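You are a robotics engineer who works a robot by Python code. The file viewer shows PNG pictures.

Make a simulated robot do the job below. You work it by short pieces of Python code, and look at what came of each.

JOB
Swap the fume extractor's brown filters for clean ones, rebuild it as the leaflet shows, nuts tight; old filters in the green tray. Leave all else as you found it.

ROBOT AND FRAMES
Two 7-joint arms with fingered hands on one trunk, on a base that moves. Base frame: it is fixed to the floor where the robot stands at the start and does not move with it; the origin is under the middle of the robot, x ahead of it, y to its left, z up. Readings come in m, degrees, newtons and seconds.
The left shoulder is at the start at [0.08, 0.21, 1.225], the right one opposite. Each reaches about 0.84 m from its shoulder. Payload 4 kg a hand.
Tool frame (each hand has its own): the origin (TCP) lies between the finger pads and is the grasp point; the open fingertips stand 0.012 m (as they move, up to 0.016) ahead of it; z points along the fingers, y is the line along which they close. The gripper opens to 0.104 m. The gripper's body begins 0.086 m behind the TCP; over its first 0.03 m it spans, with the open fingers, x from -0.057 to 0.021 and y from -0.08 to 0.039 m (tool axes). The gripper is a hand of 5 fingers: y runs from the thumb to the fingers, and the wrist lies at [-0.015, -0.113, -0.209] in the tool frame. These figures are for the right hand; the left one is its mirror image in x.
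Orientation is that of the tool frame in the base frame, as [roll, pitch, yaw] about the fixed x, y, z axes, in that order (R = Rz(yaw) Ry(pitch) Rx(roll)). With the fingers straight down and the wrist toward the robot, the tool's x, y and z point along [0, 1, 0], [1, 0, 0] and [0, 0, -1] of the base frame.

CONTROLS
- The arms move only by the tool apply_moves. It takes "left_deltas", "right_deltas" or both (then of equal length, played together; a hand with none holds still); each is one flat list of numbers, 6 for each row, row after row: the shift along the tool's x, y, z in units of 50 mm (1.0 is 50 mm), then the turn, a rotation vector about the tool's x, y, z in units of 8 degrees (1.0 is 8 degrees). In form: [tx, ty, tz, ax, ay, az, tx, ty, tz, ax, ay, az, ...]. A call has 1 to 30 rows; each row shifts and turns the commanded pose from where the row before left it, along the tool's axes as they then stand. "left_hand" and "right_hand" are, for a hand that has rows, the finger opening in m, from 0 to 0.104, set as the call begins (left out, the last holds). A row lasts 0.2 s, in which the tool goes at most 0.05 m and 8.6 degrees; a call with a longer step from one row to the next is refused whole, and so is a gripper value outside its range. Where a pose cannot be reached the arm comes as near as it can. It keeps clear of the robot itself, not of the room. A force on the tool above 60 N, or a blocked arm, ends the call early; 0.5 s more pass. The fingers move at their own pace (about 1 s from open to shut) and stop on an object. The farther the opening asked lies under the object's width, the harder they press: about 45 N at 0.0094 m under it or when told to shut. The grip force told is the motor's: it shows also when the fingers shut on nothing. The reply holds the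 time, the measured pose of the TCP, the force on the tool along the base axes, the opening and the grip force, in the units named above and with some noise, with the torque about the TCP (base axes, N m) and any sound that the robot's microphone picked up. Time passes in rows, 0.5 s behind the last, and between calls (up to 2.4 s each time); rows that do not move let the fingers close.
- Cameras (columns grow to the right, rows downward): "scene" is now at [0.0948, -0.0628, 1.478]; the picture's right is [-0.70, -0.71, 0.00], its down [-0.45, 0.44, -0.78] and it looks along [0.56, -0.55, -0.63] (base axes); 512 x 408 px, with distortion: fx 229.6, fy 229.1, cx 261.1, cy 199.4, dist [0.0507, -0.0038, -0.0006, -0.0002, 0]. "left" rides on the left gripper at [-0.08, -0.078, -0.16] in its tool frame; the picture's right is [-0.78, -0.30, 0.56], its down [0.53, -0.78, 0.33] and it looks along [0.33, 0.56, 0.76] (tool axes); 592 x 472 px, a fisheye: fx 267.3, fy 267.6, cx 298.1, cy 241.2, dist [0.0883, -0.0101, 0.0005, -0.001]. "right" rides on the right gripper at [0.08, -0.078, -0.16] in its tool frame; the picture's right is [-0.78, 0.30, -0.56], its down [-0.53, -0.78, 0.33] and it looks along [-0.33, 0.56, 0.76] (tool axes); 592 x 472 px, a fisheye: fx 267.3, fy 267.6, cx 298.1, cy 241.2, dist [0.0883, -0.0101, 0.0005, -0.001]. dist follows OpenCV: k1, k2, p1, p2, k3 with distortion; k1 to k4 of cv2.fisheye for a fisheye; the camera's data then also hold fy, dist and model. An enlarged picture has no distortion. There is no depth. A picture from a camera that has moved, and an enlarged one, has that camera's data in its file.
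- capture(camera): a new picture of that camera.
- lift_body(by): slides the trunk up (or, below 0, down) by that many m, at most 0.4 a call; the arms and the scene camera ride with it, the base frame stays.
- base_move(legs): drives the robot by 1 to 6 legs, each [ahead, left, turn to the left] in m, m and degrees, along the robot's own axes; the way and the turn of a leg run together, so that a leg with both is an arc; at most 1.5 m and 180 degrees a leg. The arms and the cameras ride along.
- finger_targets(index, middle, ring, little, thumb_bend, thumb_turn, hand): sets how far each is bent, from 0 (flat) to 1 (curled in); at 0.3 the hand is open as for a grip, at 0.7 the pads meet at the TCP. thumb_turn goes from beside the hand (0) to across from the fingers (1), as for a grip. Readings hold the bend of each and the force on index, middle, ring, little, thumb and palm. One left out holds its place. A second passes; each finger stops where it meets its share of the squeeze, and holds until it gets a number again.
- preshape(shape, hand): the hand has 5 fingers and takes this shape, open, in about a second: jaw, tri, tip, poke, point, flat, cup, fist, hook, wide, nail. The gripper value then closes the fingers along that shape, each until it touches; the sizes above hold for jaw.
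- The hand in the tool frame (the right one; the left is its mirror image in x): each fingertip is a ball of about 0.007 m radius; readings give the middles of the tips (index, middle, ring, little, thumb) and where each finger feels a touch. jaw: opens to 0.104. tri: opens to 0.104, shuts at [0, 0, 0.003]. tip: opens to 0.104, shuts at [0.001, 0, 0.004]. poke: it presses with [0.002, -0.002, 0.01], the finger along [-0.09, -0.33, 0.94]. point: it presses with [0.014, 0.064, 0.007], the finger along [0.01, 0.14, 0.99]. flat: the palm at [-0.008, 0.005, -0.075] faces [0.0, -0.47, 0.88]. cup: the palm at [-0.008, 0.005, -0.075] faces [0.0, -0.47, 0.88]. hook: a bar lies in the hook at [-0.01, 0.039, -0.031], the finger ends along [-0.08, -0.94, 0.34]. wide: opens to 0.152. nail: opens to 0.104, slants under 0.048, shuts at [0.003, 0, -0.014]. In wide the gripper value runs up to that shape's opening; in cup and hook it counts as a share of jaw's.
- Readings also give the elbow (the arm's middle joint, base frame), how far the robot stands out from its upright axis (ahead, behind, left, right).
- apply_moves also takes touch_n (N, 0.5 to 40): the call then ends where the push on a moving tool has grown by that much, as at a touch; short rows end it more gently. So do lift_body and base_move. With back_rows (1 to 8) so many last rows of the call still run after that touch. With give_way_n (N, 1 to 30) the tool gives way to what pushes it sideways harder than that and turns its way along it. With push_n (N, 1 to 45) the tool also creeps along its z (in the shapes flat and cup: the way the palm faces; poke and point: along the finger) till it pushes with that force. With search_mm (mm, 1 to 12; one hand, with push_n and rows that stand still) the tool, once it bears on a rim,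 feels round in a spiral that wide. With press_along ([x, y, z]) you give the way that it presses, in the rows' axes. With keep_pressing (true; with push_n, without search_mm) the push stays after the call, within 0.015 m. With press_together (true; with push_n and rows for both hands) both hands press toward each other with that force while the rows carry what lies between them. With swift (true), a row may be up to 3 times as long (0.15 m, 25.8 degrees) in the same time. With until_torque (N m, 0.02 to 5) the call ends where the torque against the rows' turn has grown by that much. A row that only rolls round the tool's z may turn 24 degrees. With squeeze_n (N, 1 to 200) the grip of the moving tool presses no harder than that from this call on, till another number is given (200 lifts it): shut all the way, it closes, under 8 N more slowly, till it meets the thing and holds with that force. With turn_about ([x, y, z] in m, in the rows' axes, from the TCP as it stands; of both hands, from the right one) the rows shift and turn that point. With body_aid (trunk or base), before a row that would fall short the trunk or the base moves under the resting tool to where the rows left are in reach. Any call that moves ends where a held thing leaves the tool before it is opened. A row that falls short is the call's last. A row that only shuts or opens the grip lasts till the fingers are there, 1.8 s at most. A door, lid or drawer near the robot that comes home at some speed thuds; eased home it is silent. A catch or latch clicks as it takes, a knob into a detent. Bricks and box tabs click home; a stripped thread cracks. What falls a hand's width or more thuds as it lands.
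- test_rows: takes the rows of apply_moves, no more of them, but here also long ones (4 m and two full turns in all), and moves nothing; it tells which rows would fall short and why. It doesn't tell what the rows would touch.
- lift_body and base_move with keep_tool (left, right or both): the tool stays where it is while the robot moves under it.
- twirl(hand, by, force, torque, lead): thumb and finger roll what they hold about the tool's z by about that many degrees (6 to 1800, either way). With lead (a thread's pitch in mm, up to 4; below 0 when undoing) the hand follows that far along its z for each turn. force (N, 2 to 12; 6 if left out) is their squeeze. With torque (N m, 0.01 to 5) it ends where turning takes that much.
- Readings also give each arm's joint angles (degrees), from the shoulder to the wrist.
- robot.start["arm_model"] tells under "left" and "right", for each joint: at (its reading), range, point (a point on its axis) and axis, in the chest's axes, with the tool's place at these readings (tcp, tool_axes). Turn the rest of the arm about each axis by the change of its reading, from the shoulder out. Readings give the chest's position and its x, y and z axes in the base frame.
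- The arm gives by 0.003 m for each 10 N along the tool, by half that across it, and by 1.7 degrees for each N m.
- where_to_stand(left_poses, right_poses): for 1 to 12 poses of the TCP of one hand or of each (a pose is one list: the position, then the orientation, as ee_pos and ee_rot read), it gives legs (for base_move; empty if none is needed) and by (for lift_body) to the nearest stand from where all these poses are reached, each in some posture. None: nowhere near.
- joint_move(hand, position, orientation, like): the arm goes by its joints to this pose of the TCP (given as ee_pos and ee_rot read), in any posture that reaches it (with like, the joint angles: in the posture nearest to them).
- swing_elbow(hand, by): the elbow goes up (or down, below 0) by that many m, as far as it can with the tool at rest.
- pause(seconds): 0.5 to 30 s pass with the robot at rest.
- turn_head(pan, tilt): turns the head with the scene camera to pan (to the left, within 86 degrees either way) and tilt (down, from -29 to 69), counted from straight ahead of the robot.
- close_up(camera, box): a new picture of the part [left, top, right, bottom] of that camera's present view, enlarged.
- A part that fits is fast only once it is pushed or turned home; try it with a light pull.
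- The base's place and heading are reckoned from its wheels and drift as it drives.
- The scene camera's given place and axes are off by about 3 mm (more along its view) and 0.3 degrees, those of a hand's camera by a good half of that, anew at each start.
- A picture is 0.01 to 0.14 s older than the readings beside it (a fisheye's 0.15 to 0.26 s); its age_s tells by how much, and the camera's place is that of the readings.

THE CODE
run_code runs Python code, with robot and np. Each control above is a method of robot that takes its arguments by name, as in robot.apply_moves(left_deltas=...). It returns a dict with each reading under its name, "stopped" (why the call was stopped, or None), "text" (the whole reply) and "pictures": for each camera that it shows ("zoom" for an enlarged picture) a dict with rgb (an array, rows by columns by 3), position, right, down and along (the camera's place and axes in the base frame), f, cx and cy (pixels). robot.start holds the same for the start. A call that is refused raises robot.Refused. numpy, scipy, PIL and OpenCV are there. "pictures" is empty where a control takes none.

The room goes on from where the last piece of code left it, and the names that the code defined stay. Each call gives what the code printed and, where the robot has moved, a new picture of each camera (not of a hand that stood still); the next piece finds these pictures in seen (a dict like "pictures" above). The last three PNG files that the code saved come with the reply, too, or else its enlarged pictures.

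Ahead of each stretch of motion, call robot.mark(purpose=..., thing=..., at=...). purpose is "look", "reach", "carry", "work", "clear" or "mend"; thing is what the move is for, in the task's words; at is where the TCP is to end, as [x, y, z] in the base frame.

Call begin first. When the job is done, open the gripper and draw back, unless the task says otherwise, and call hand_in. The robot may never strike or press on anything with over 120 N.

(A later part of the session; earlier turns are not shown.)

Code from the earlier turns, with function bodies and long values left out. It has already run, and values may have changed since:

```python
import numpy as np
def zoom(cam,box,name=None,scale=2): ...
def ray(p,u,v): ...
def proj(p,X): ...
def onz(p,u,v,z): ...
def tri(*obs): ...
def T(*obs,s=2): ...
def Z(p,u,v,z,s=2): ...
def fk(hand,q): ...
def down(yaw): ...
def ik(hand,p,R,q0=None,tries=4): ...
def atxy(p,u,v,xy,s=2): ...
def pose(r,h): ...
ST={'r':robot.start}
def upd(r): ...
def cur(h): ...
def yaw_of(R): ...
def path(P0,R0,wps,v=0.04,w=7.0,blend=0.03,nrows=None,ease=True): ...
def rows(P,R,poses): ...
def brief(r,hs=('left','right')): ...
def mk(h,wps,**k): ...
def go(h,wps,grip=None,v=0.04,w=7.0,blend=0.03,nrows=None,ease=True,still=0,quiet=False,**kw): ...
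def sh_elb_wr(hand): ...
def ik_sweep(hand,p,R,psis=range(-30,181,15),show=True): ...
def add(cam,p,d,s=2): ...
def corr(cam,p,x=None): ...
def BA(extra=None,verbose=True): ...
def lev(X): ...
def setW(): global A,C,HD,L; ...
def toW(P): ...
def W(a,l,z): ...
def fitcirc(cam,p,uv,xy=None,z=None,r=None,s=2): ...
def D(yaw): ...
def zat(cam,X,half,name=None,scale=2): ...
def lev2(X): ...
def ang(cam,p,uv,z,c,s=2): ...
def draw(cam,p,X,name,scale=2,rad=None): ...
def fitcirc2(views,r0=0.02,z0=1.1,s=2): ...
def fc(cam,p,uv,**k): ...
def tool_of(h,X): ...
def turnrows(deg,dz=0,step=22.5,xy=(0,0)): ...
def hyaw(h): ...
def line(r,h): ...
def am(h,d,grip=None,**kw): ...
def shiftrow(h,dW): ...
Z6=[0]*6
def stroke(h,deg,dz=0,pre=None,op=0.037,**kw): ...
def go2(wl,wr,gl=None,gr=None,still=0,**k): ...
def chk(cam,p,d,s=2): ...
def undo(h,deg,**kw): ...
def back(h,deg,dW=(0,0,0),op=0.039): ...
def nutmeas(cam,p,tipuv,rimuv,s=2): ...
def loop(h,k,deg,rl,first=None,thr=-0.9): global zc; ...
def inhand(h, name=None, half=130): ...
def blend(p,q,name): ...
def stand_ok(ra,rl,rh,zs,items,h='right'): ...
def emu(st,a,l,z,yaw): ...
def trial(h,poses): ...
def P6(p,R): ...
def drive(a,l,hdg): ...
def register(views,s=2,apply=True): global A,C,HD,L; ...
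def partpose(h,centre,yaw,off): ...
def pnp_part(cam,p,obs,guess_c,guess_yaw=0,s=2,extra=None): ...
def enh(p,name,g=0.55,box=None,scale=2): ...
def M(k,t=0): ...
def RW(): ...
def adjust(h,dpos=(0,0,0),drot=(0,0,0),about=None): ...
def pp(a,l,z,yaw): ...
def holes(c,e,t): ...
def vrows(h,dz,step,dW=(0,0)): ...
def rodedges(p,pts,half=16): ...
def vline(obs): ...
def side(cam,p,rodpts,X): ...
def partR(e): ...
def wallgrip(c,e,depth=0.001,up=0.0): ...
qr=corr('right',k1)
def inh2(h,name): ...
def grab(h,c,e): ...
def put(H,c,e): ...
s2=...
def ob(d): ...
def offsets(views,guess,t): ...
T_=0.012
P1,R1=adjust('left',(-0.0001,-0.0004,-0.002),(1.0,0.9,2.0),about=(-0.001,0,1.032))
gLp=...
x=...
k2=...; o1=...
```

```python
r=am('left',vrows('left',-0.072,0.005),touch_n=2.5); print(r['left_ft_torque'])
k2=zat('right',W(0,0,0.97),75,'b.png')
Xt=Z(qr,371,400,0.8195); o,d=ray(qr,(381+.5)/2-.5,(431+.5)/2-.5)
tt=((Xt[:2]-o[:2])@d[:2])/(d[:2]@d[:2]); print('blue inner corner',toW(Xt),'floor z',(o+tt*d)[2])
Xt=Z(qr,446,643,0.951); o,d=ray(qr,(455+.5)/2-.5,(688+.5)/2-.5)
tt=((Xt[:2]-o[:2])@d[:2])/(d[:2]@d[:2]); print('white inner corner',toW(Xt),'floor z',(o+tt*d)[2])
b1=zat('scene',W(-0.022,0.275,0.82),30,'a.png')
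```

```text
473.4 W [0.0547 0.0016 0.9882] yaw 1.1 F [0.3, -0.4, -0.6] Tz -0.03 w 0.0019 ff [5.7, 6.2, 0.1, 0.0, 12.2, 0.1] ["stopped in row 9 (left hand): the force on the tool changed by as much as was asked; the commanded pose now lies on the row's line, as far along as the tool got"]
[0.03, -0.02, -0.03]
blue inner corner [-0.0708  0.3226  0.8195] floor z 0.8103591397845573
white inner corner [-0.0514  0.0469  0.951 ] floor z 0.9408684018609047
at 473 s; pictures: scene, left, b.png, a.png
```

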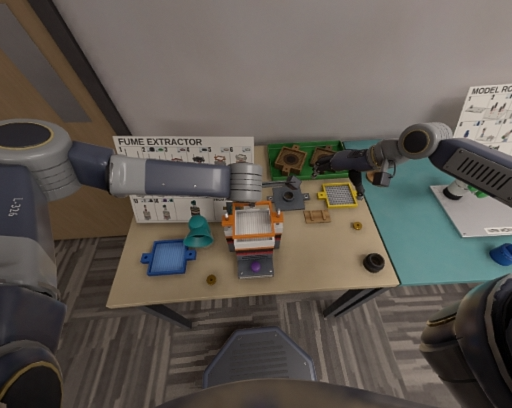

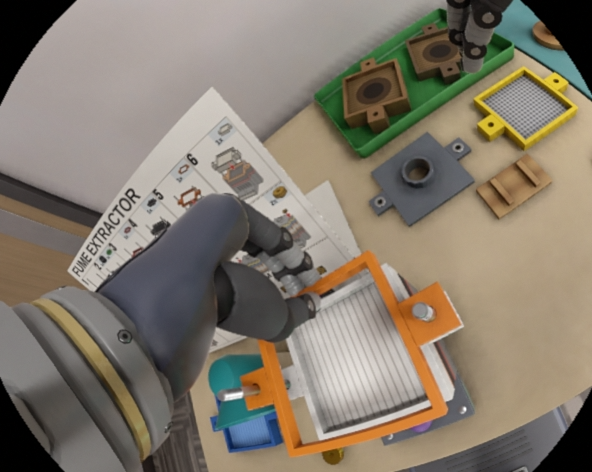

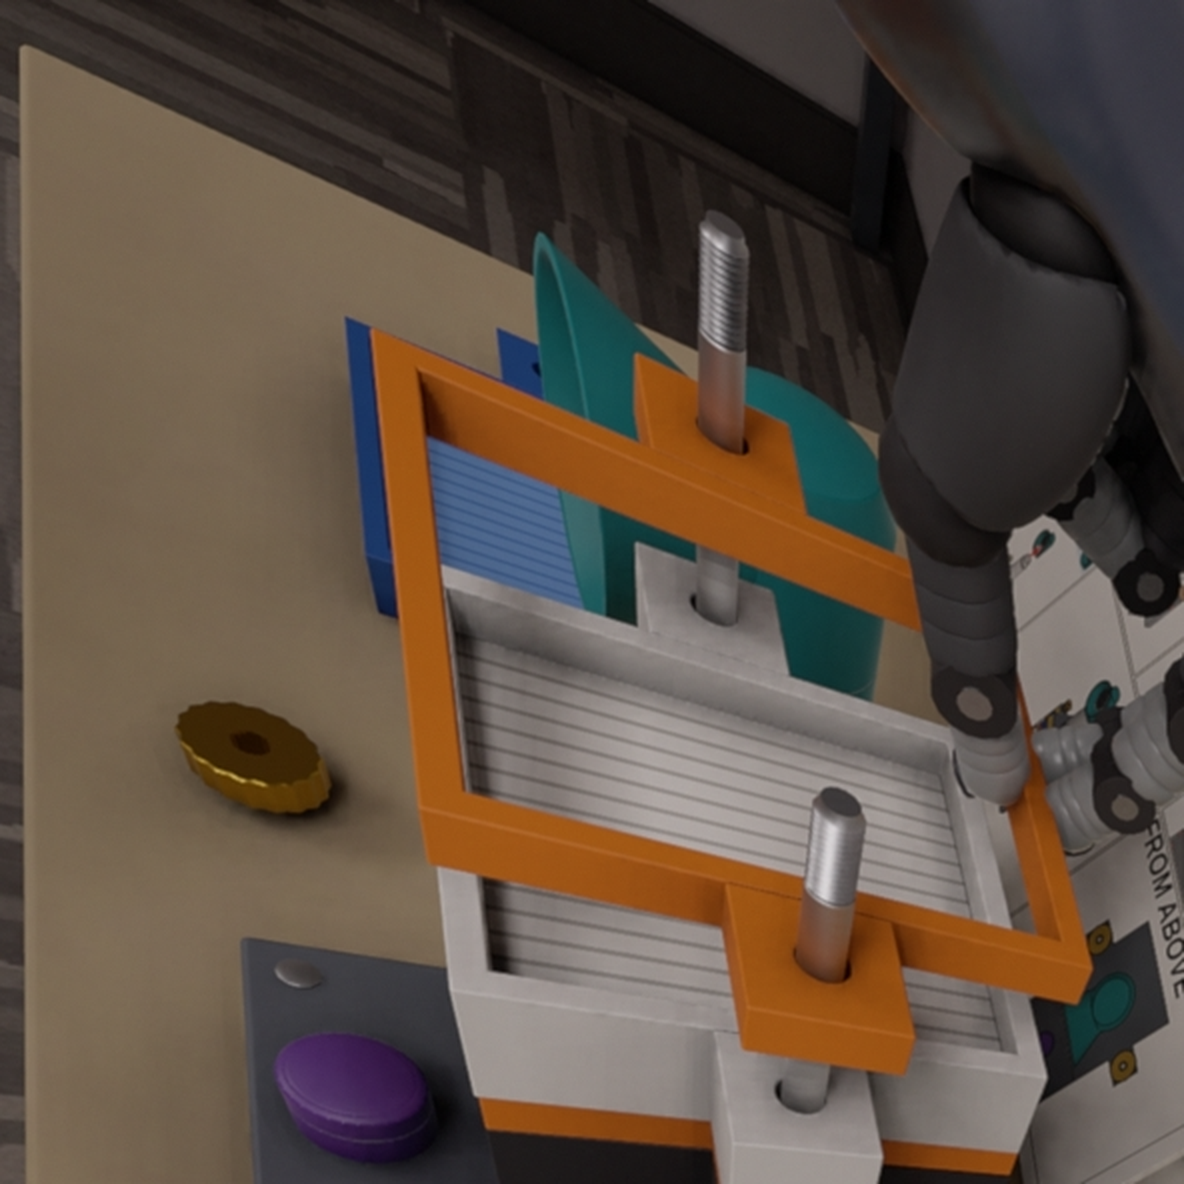

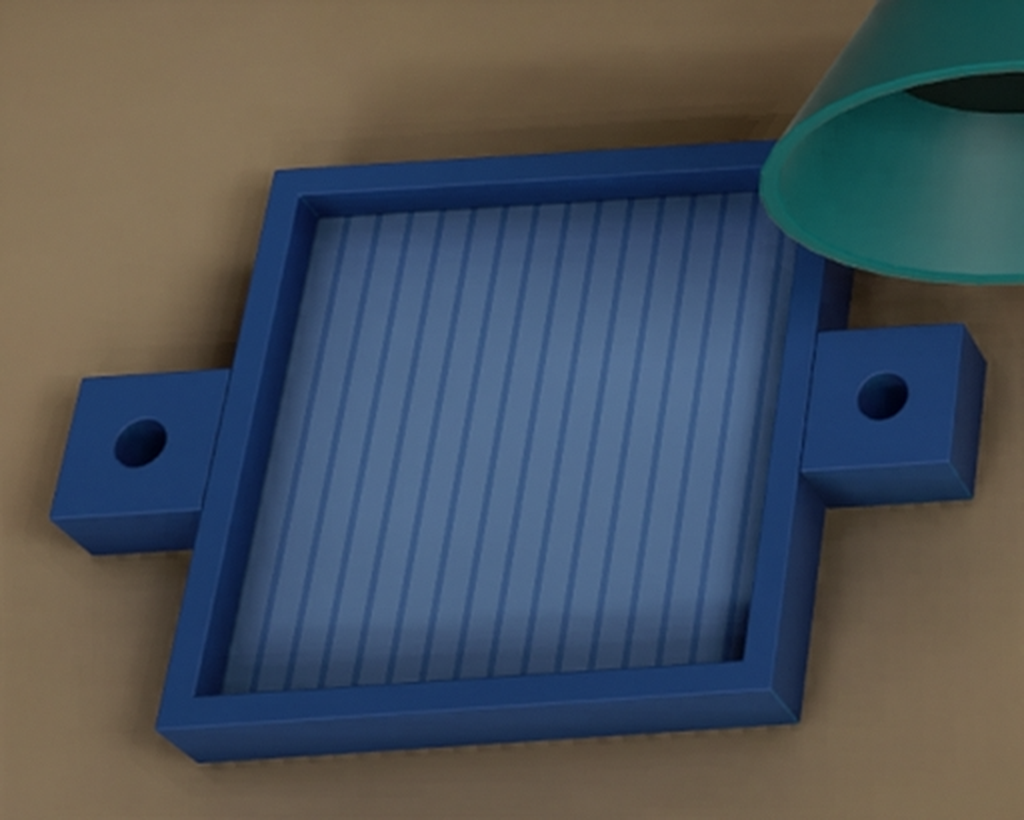

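```python
r=am('left',vrows('left',-0.032,0.004,(-0.001,-0.0008)),touch_n=3.5); print(r['left_ft_torque'])
k2=zat('right',W(0,0,0.97),75,'b.png')
```

```text
475.6 W [0.0531 0.0013 0.9633] yaw 1.1 F [-0.7, 0.4, 0.0] Tz -0.02 w 0.0039 ff [5.7, 6.6, 0.1, 0.1, 12.4, 0.0] ["stopped in row 8 (left hand): the force on the tool changed by as much as was asked; the commanded pose now lies on the row's line, as far along as the tool got"]
[0.0, 0.01, -0.02]
at 476 s; pictures: scene, left, b.png
```

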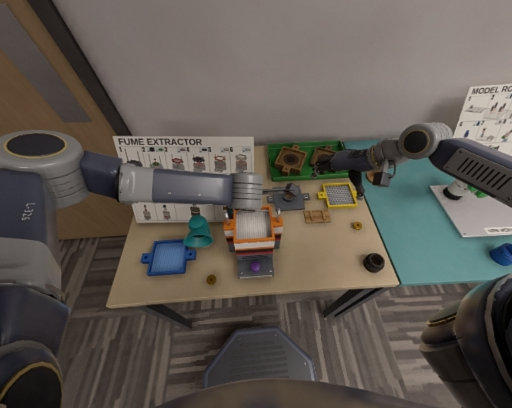

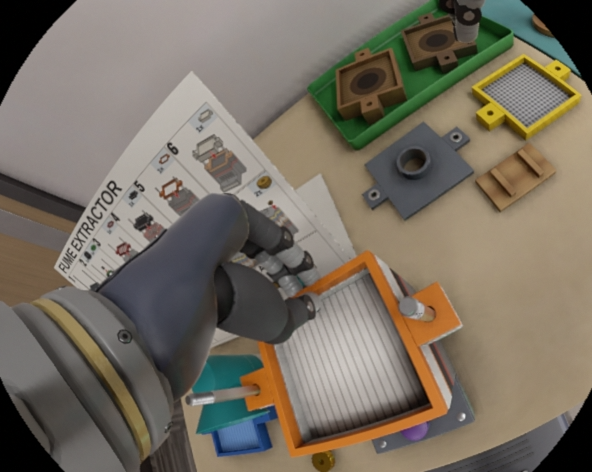

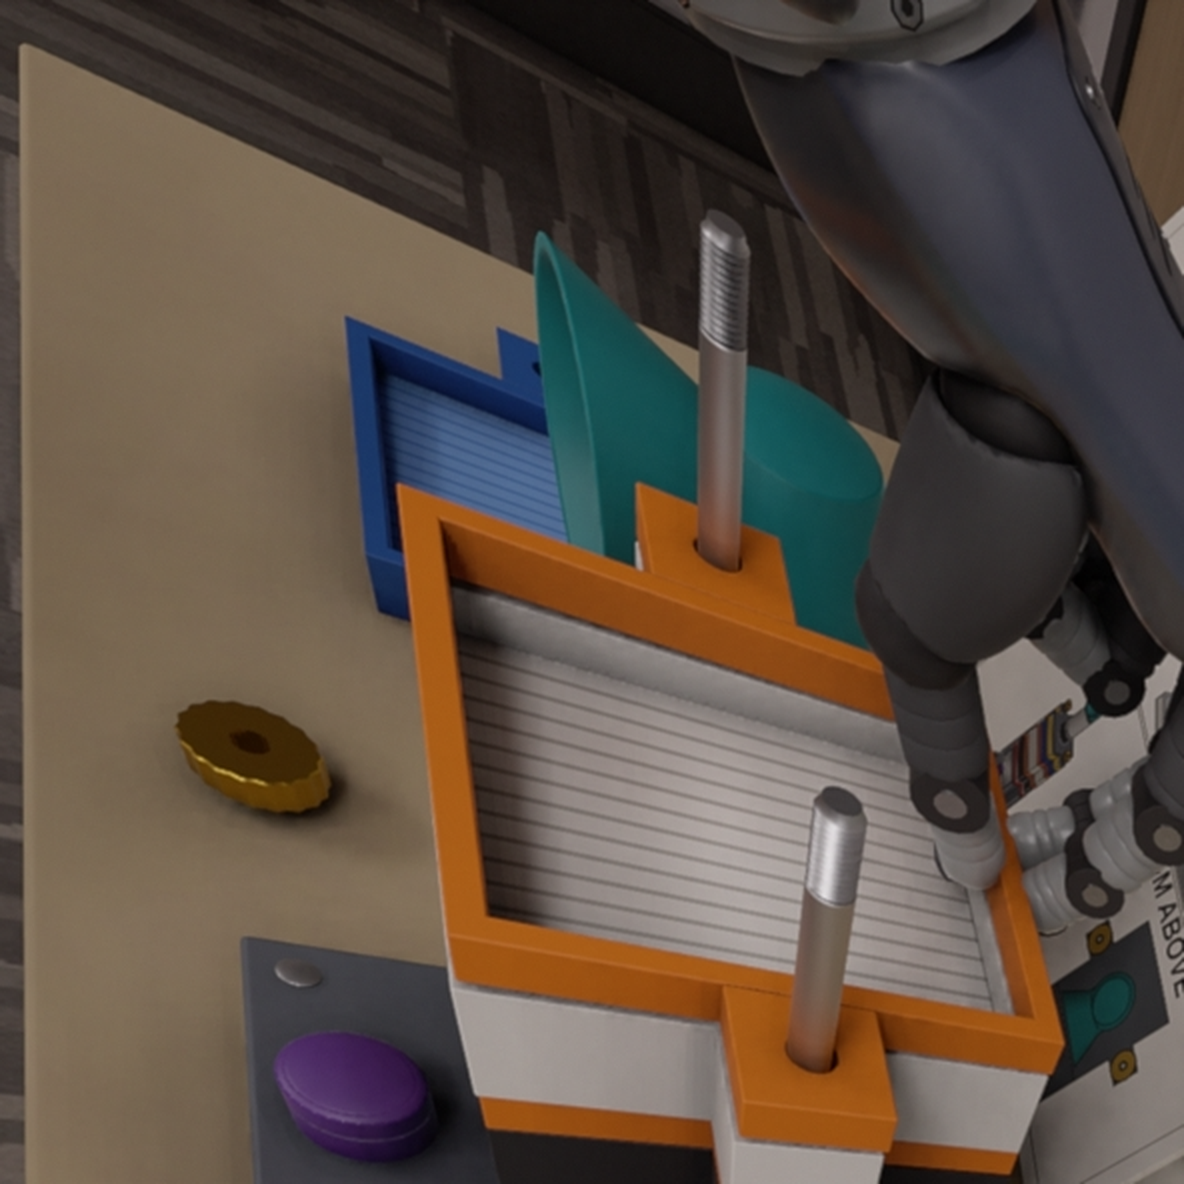

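```python
robot.mark(purpose='clear',thing='orange gasket',at=W(0.053,0,1.05).tolist())
am('left',Z6,0.024)
P,R=cur('left')
bc=np.array([-0.022,0.2749,0.8195]); be=np.array([0,0,0.2])
robot.mark(purpose='reach',thing='blue filter',at=wallgrip(bc,be)[0].tolist())
wp=[(P+[0,0,0.088],R),(W(0.04,0.16,1.055),D(0)),(W(0.03,0.275,0.98),D(0)),wallgrip(bc,be,0,0.028)]
d=mk('left',wp,v=0.035,blend=0.025); t=robot.test_rows(left_deltas=d)['text']; print(len(d)//6,t[:200])
if 'every row' in t:
    r=go('left',wp,v=0.035,blend=0.025)
    o1=inh2('left','a.png'); k2=zat('right',W(0,0,0.97),75,'b.png')
```

```text
477.1 W [0.0526 0.0013 0.9635] yaw 1.1 F [-0.4, -1.0, 0.2] Tz 0.02 w 0.0239 ff [0.1, 0.1, 0.0, 0.0, 0.0, 0.0] 
17 every row is in reach
left fingertips at the last pose, as now bent (base frame): [[0.681, -0.344, 0.843], [0.687, -0.327, 0.843], [0.667, -0.304, 0.903], [0.668, -0.292, 0.911], [0.647, -0.324, 0.844
t 481.5 stopped: None
  left pos [ 0.6674 -0.33    0.8467] ('W', array([0.0299, 0.2731, 0.8467])) rot [179.9, 0.1, 72.3] F [-0.8, -0.1, -0.6] T [0.02, -0.03, 0.0] w 0.0244 g 0.0 ff [0.0, 0.0, 0.0, 0.1, 0.0, 0.0] q [68.2, 67.3, -126.4, 97.9, 17.3, -40.2, 72.2]
  note: left joints allow a turn about the tool's z of: [40.0, -150.0]
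at 482 s; pictures: scene, left, a.png, b.png
```

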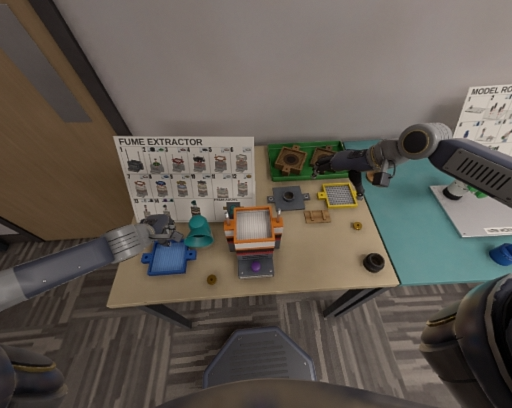

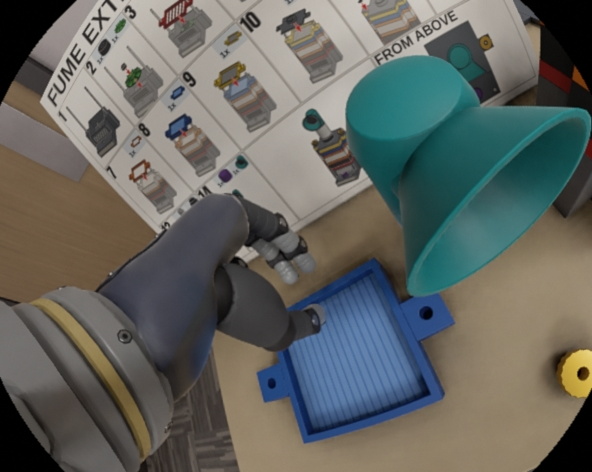

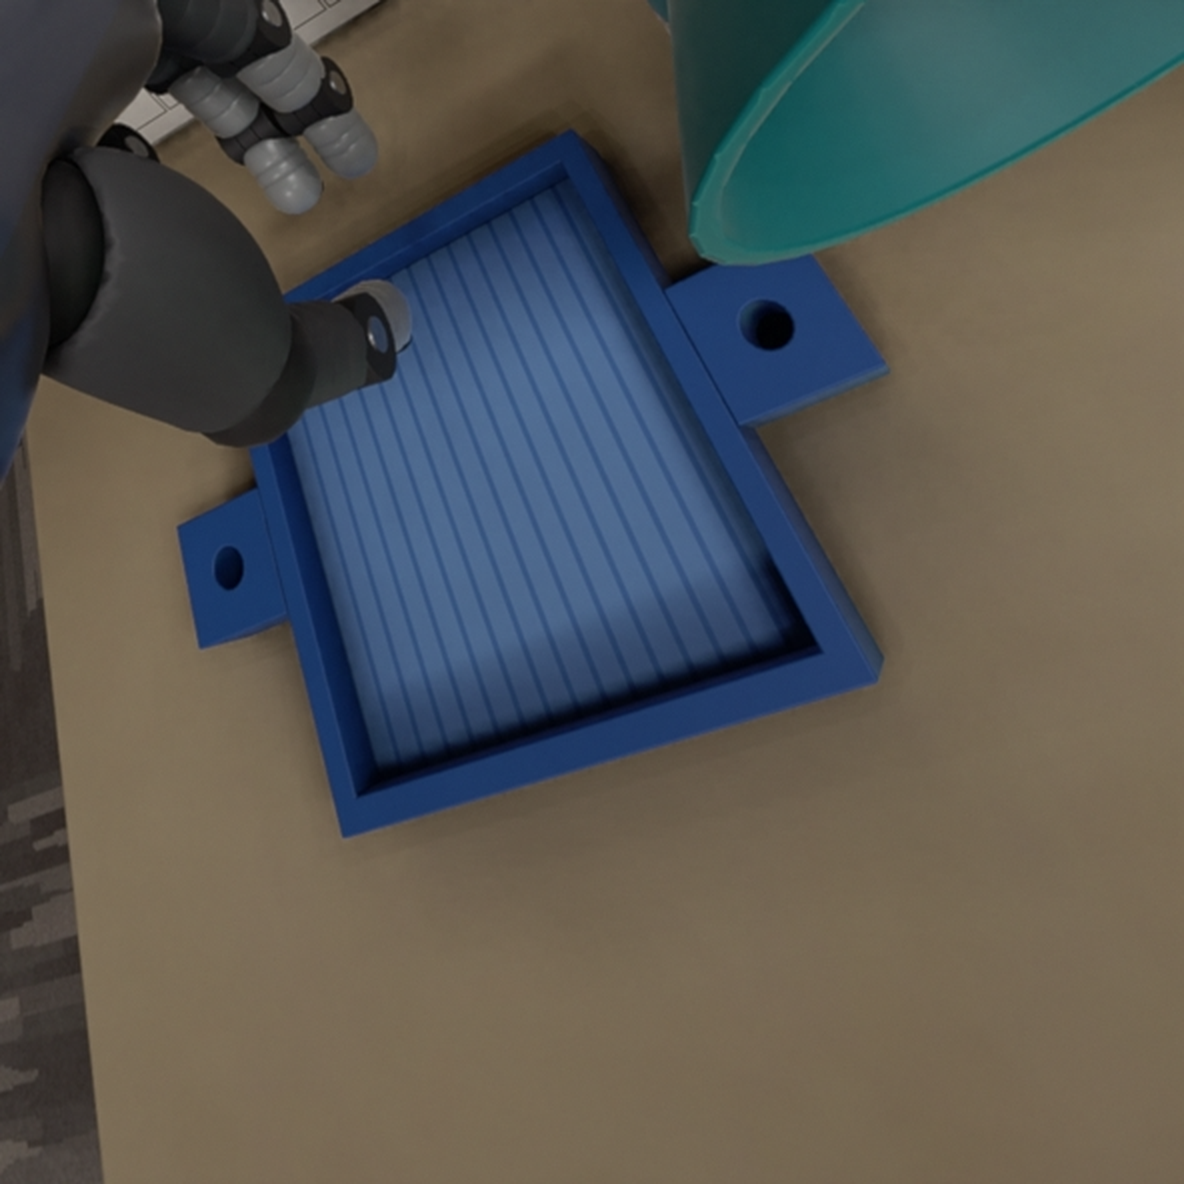

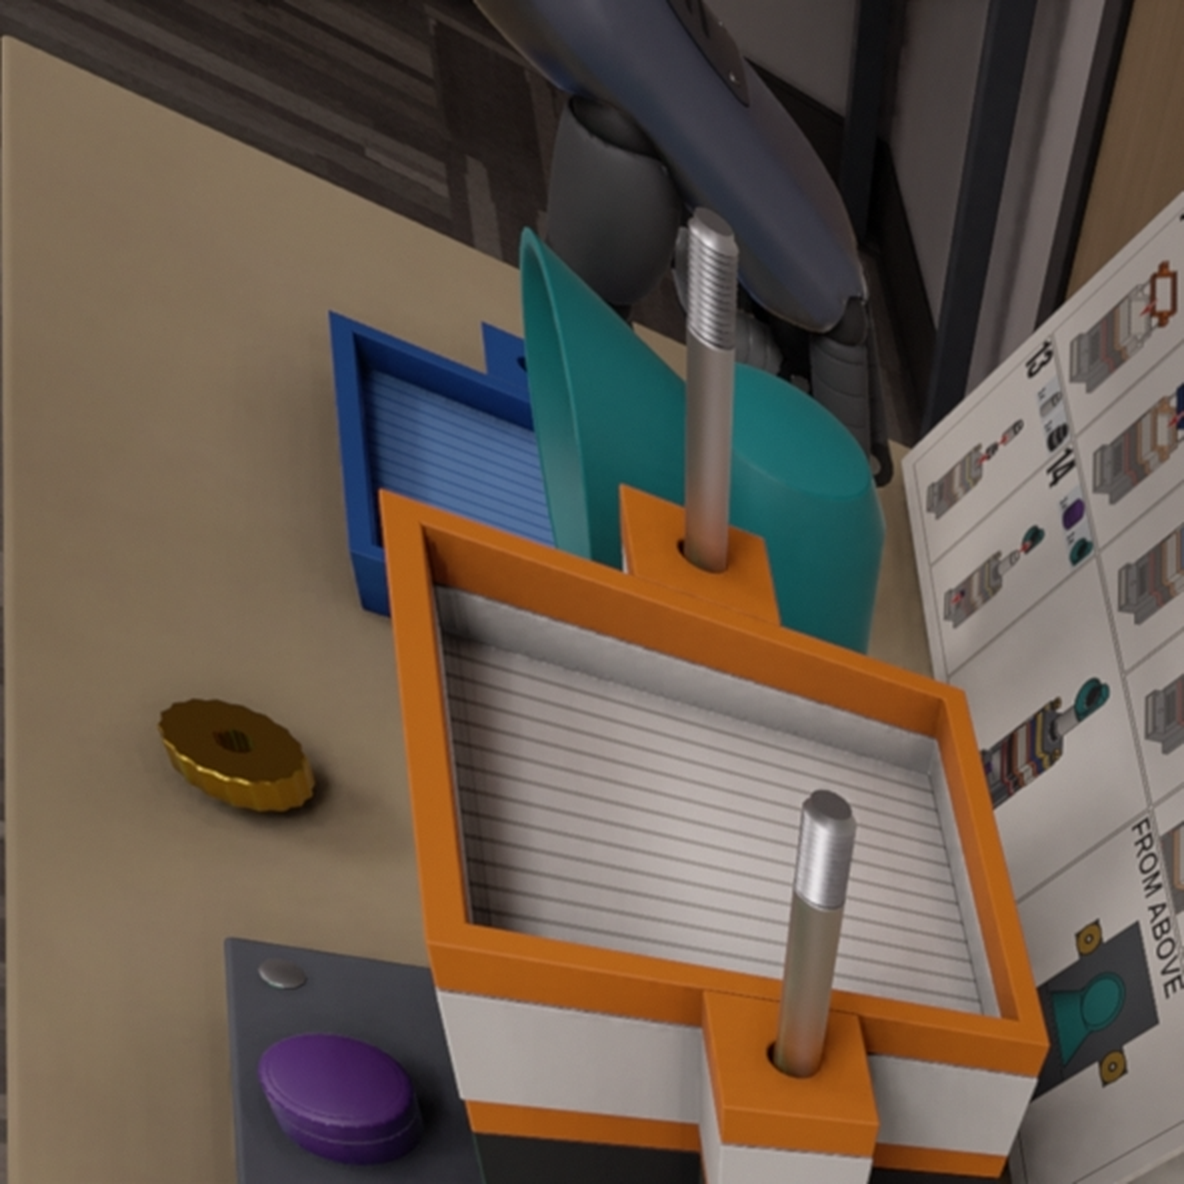

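```python
T_=0.0195
res=pnp_part('left',o1,ob(dict(hL=(229,568),hR=(766,324),FL=(342,837),FR=(879,682),BR=(570,129),eLF=(200,648),eLB=(177,527),iLF=(287,620),iLB=(258,489),eRF=(888,370),iRF=(739,427),iRB=(667,290))),bc,0); print(res)
bc=np.r_[res[0][:2],0.8195]; be=np.array([0,0,res[1][2]])
G=wallgrip(bc,be,0.003); print(toW(G[0]))
r=go('left',[wallgrip(bc,be,0,0.009)],v=0.012,ease=False,quiet=True)
r=go('left',[G],v=0.002,ease=False,touch_n=2)
```

```text
(array([-0.0206,  0.2745,  0.822 ]), array([ 0.1595, -0.2276,  0.2129]), array([0.11, 0.36, 0.55, 0.21, 0.48, 0.66, 0.19, 1.12, 0.42, 0.49, 0.28,
       0.94]))
[0.0314 0.2747 0.8165]
t 484.0 stopped: stopped in row 6 (left hand): the force on the tool changed by as much as was asked; the commanded pose now lies on the row's line, as far along as the tool got
  left pos [ 0.6687 -0.3289  0.8234] ('W', array([0.0308, 0.2746, 0.8234])) rot [-179.8, 0.1, 72.1] F [0.1, 0.1, 0.1] T [-0.01, 0.0, -0.02] w 0.0245 g 0.0 ff [0.0, 0.0, 0.0, 0.0, 0.8, 0.0] q [67.9, 63.8, -127.0, 93.4, 14.9, -38.1, 71.8]
  note: left joints allow a turn about the tool's z of: [40.0, -160.0] | stopped in row 6 (left hand): the force on the tool changed by as much as was asked; the commanded pose now lies on the row's line, as far along as the tool got
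at 484 s; pictures: scene, left
```

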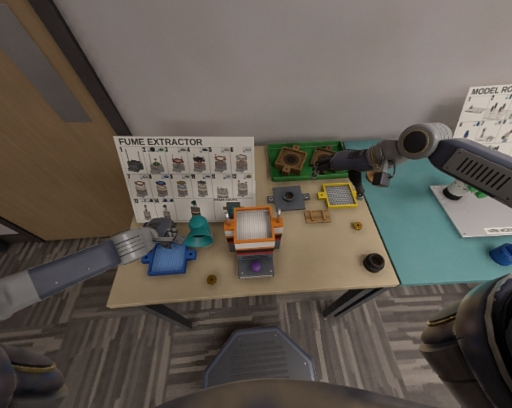

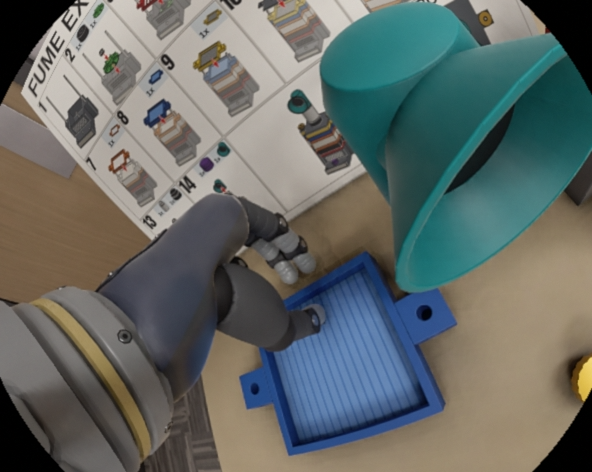

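```python
r=ST['r']; print(r['left_fingertips'],r.get('left_touch'))
o1=inh2('left','a.png')
o2=zoom('left',[265,245,345,335],'b.png')
```

```text
[[-0.0084, 0.0192, 0.0037], [0.009, 0.0186, 0.0043], [0.0252, -0.0062, -0.0548], [0.0363, -0.0083, -0.0619], [0.0, -0.0197, 0.003]] [None, None, None, None, [-0.004, -0.0231, 0.0117]]
at 484 s; pictures: a.png, b.png
```

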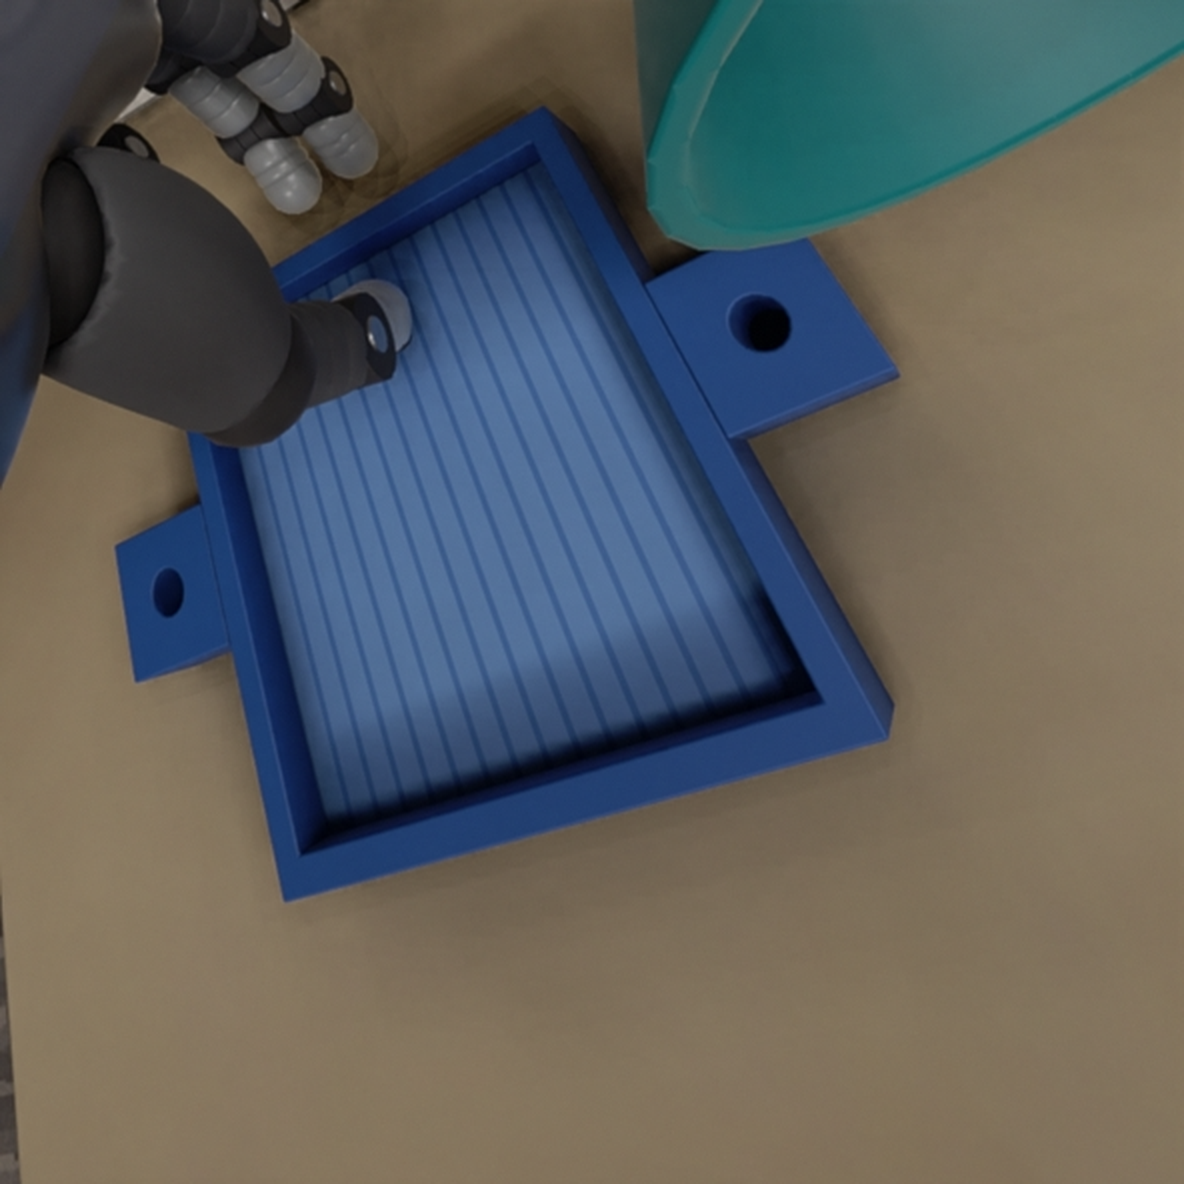

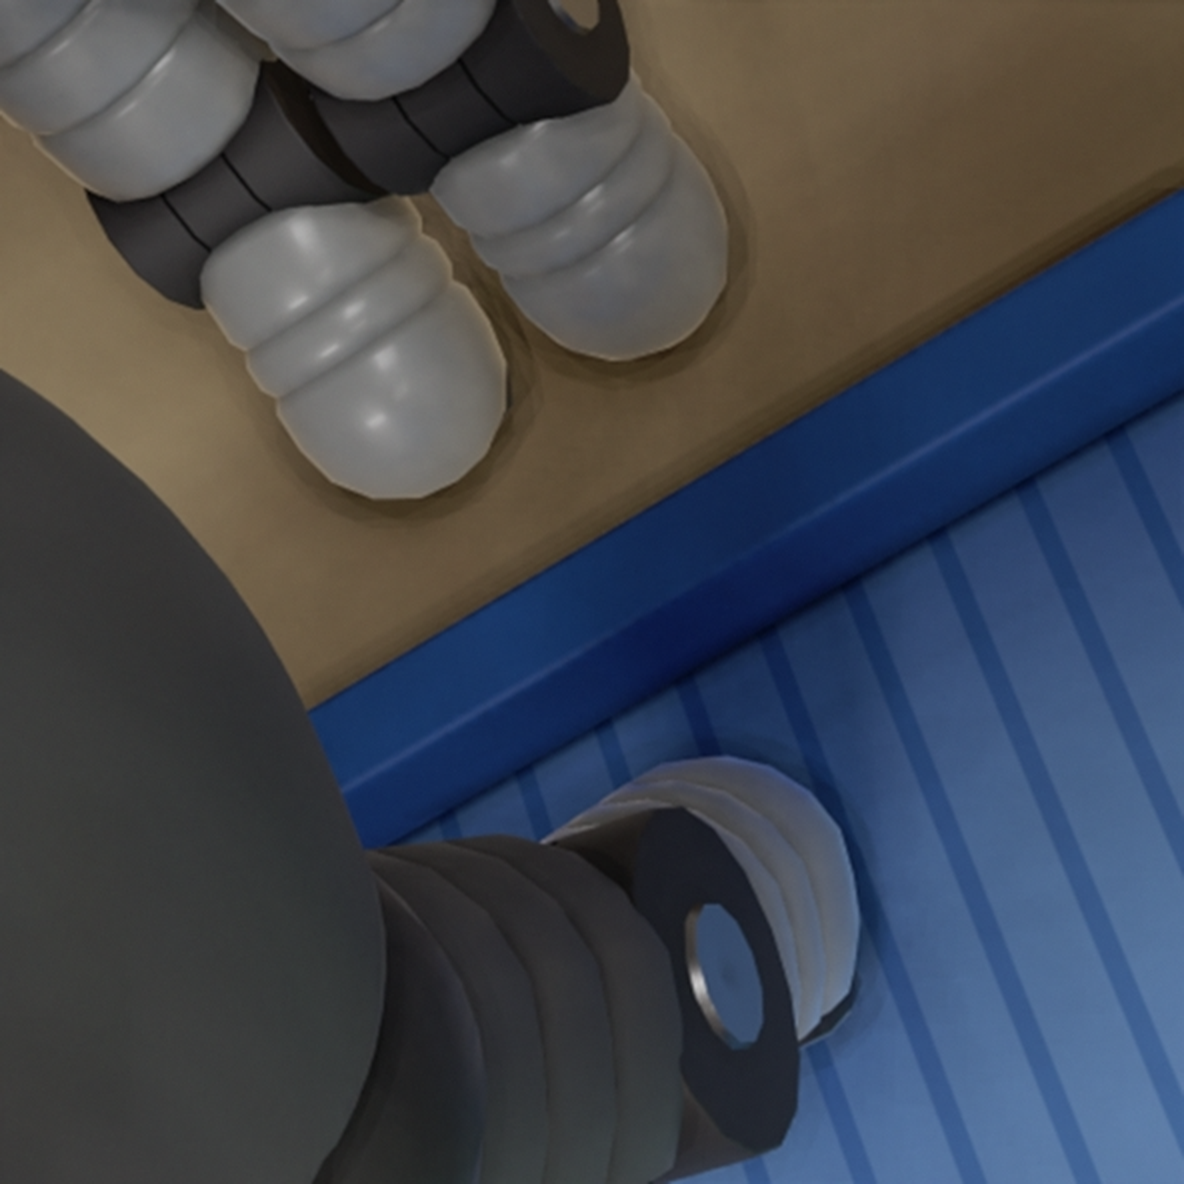

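```python
offL=np.array([0.0045,0,0])
G=partpose('left',W(bc[0],bc[1],0.8158),be[2],offL)
robot.mark(purpose='reach',thing='blue filter',at=G[0].tolist())
P,R=cur('left')
r=go('left',[(P+[0,0,0.018],R),(G[0]+[0,0,0.032],G[1])],v=0.02,blend=0.008,quiet=True)
r=upd(robot.preshape(shape='wide',hand='left'))
r=go('left',[G],grip=0.127,v=0.008,still=1); print(toW(G[0]),r['left_fingertips'])
o1=inhand('left','a.png',170)
```

```text
t 488.2 stopped: None
  left pos [ 0.6187 -0.3175  0.8144] ('W', array([-0.0203,  0.2697,  0.8144])) rot [179.8, 0.1, 71.6] F [0.3, 0.0, 1.0] T [0.01, 0.02, -0.04] w 0.1267 g 0.1 ff [0.0, 0.1, 0.0, 0.1, 0.0, 0.0] q [78.3, 60.4, -133.4, 100.2, 4.9, -39.4, 72.9]
  note: left joints allow a turn about the tool's z of: [320.0, -120.0]
[-0.0206  0.27    0.8158] [[-0.0059, 0.0702, -0.0037], [0.0108, 0.07, -0.0032], [0.027, 0.0711, -0.0062], [0.0434, 0.0678, -0.0277], [0.0003, -0.0717, -0.0041]]
at 488 s; pictures: scene, left, a.png
```

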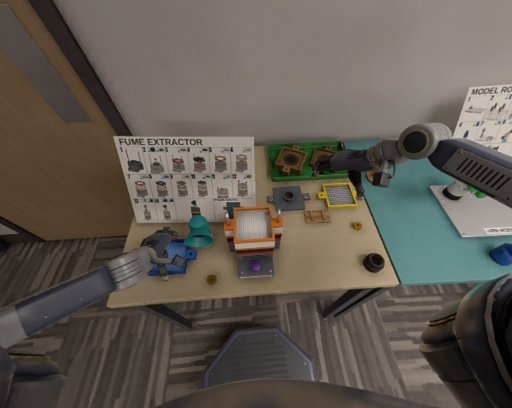

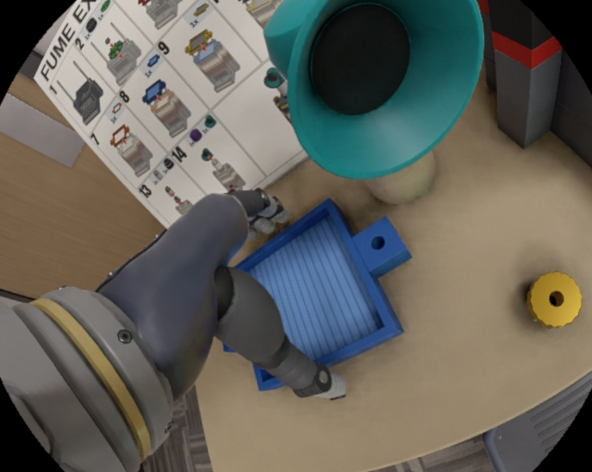

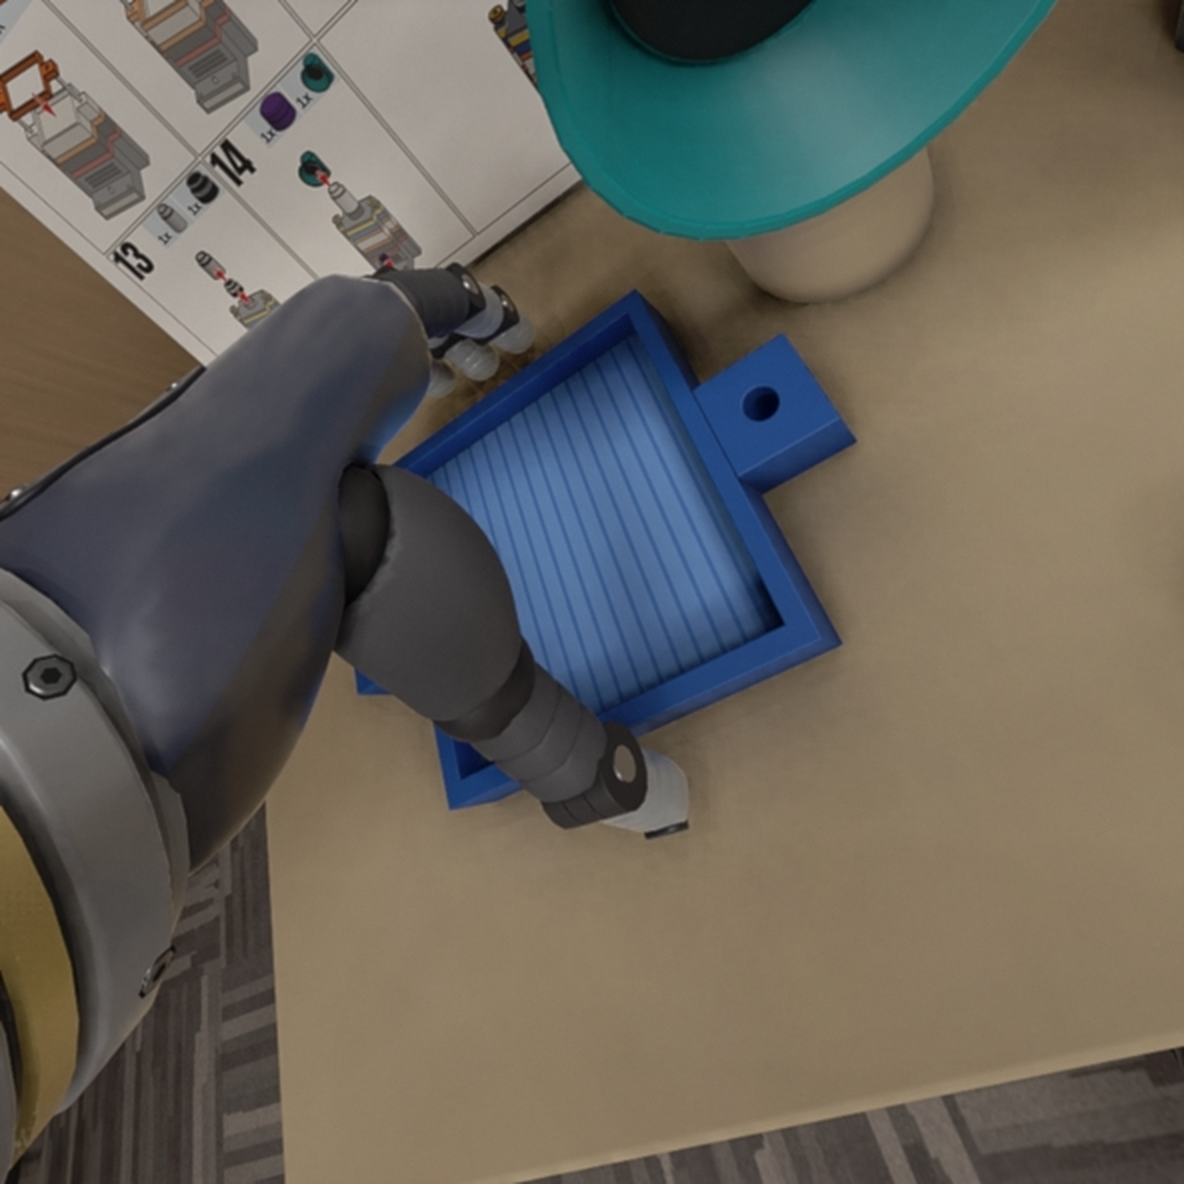

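```python
res=pnp_part('left',o1,ob(dict(hR=(760,403),BR=(637,290),FR=(818,642),FL=(450,809),eRB=(781,334),eRF=(836,421),iRB=(693,390),iRF=(738,479),eLF=(357,693))),bc,0); print(res)
H=grab('left',res[0],res[1]); print(H[0])
if abs(H[0][1])<0.0025 and H[0][2]>-0.008:
    r=am('left',Z6*2,0.095,squeeze_n=19); print(r['left_grasp_force'],r.get('left_touch'),r['left_fingertips'],r['left_bend'])
    o1=inhand('left','a.png',170)
```

```text
(array([-0.0208,  0.2761,  0.8195]), array([-0.0555,  0.3027, -0.0548]), array([0.44, 0.3 , 0.68, 0.53, 0.21, 0.69, 0.84, 0.47, 0.42]))
[ 0.0064 -0.0005 -0.0051]
489.4 W [-0.0194  0.2693  0.8177] yaw -0.0 F [-1.0, -0.5, 3.7] Tz -0.01 w 0.1046 ff [14.7, 3.7, 2.1, 0.0, 20.5, 0.1] 
19.3 [[-0.0056, 0.0533, -0.0023], [0.0107, 0.0538, 0.0032], [0.0279, 0.0535, -0.0003], None, [-0.0003, -0.0574, -0.0038]] [[-0.0061, 0.0597, 0.002], [0.0108, 0.0579, 0.0033], [0.0279, 0.0584, -0.0003], [0.0434, 0.054, -0.0181], [-0.0004, -0.0631, -0.001]] [0.28, 0.31, 0.31, 0.34, 0.35, 0.97]
at 489 s; pictures: scene, left, a.png
```

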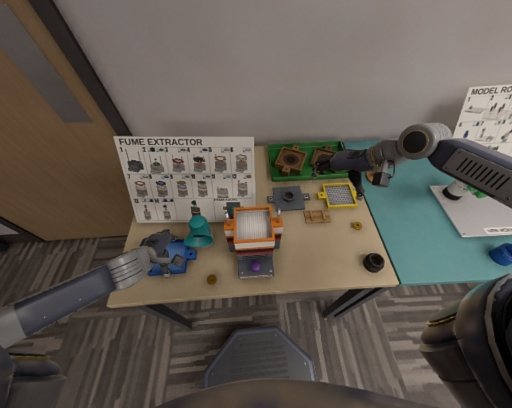

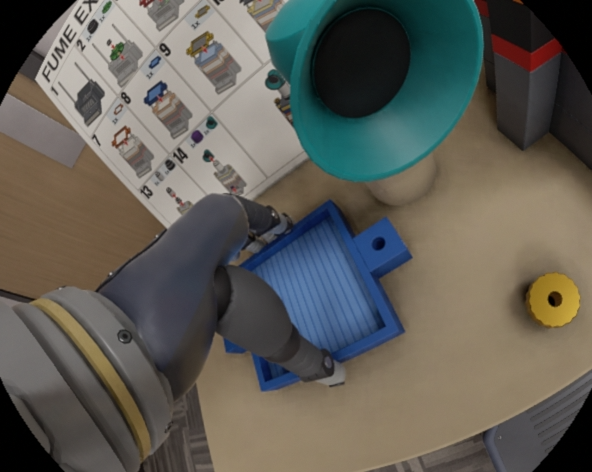

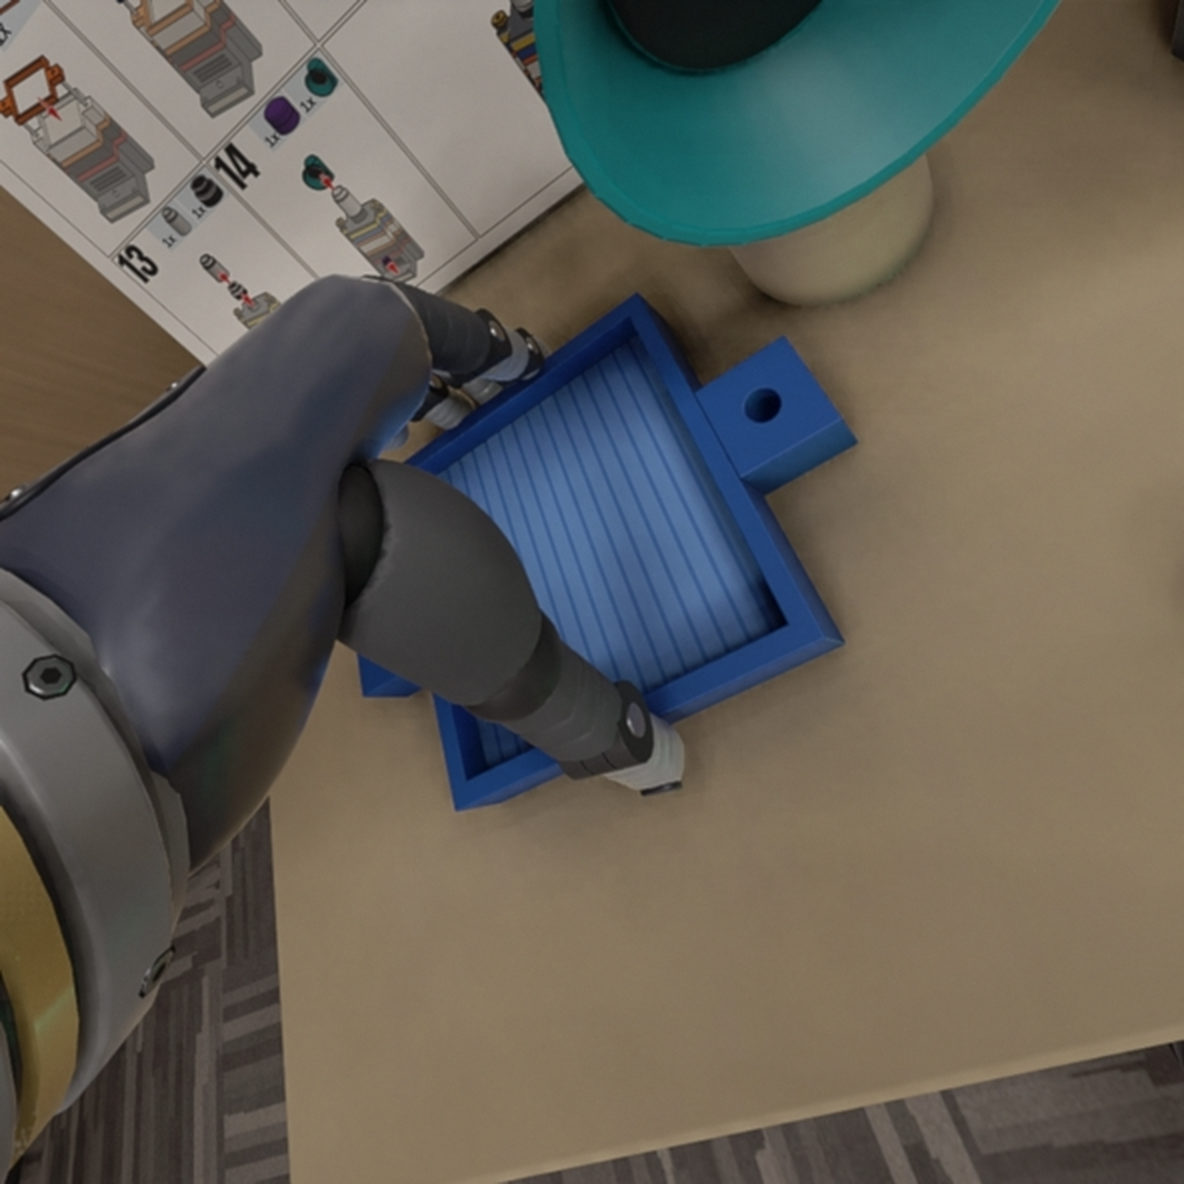

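```python
res=pnp_part('left',o1,ob(dict(hR=(762,405),BR=(638,293),FR=(821,642),FL=(455,810),eRB=(783,336),eRF=(838,422),iRB=(695,391),iRF=(740,480),eLF=(362,696))),bc,0); print(res)
H=grab('left',res[0],(0,0,res[1][2])); print(H[0])
robot.mark(purpose='carry',thing='blue filter',at=put(H,(0,0,0.9825),(0,0,0.4))[0].tolist())
r=am('left',[0,0,-0.04,0,0,0]*2+[0,0,-0.07,0,0,0]*2); print(r['left_grasp_force'],r.get('left_touch'))
if r['left_grasp_force']>15 and r['left_touch'][4][2]<-0.001:
    wp=[put(H,(-0.03,0.315,0.865),(0,0,0)),put(H,(-0.03,0.315,0.97),(0,0,0)),put(H,(-0.012,0.185,1.068),(-0.5,0,0.4)),put(H,(-0.001,0,1.068),(-1.5,0,0.4)),put(H,(-0.001,0,1.054),(-1.5,0,0.4))]
    d=mk('left',wp,v=0.03,blend=0.02); t=robot.test_rows(left_deltas=d)['text']; print(len(d)//6,t[:200])
    if 'every row' in t:
        r=go('left',wp,v=0.03,blend=0.02); print(r.get('left_touch'))
        o1=inhand('left','a.png',150); k2=zat('right',W(0,0,1.03),75,'b.png'); s2=zat('scene',W(0,0,1.03),45,'c.png')
```

```text
(array([-0.0216,  0.2739,  0.8212]), array([-0.1439,  0.1678,  0.2992]), array([0.31, 0.38, 0.7 , 0.42, 0.03, 0.6 , 1.01, 0.38, 0.36]))
[ 0.0046 -0.0022 -0.0035]
490.7 W [-0.0208  0.2694  0.8264] yaw 0.1 F [-0.8, 0.4, -0.8] Tz 0.0 w 0.1031 ff [13.2, 4.0, 2.6, 0.0, 20.1, 0.0] 
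19.0 [[-0.0058, 0.0534, -0.0007], [0.0119, 0.0531, 0.0029], [0.0283, 0.0535, -0.0004], None, [0.0002, -0.0577, -0.0029]]
19 every row is in reach
left fingertips at the last pose, as now bent (base frame): [[0.608, -0.61, 1.048], [0.612, -0.592, 1.047], [0.617, -0.577, 1.049], [0.618, -0.561, 1.067], [0.493, -0.566, 1.049]
t 495.7 stopped: None
  left pos [ 0.5536 -0.5862  1.0491] ('W', array([ 0.0022, -0.0058,  1.0491])) rot [179.3, 1.6, 71.9] F [0.6, 0.5, -0.4] T [0.04, 0.01, -0.01] w 0.0979 g 15.2 ff [10.1, 4.0, 1.2, 0.1, 15.5, 0.0] q [11.9, 94.6, -102.0, 110.4, 52.2, -82.9, 104.2]
  note: left joints allow a turn about the tool's z of: [60.0, -90.0]
[[-0.0057, 0.0539, -0.0004], [0.0119, 0.0525, 0.0033], [0.0271, 0.0539, -0.001], None, [-0.0007, -0.0554, -0.0029]]
at 496 s; pictures: scene, left, a.png, b.png, c.png
```

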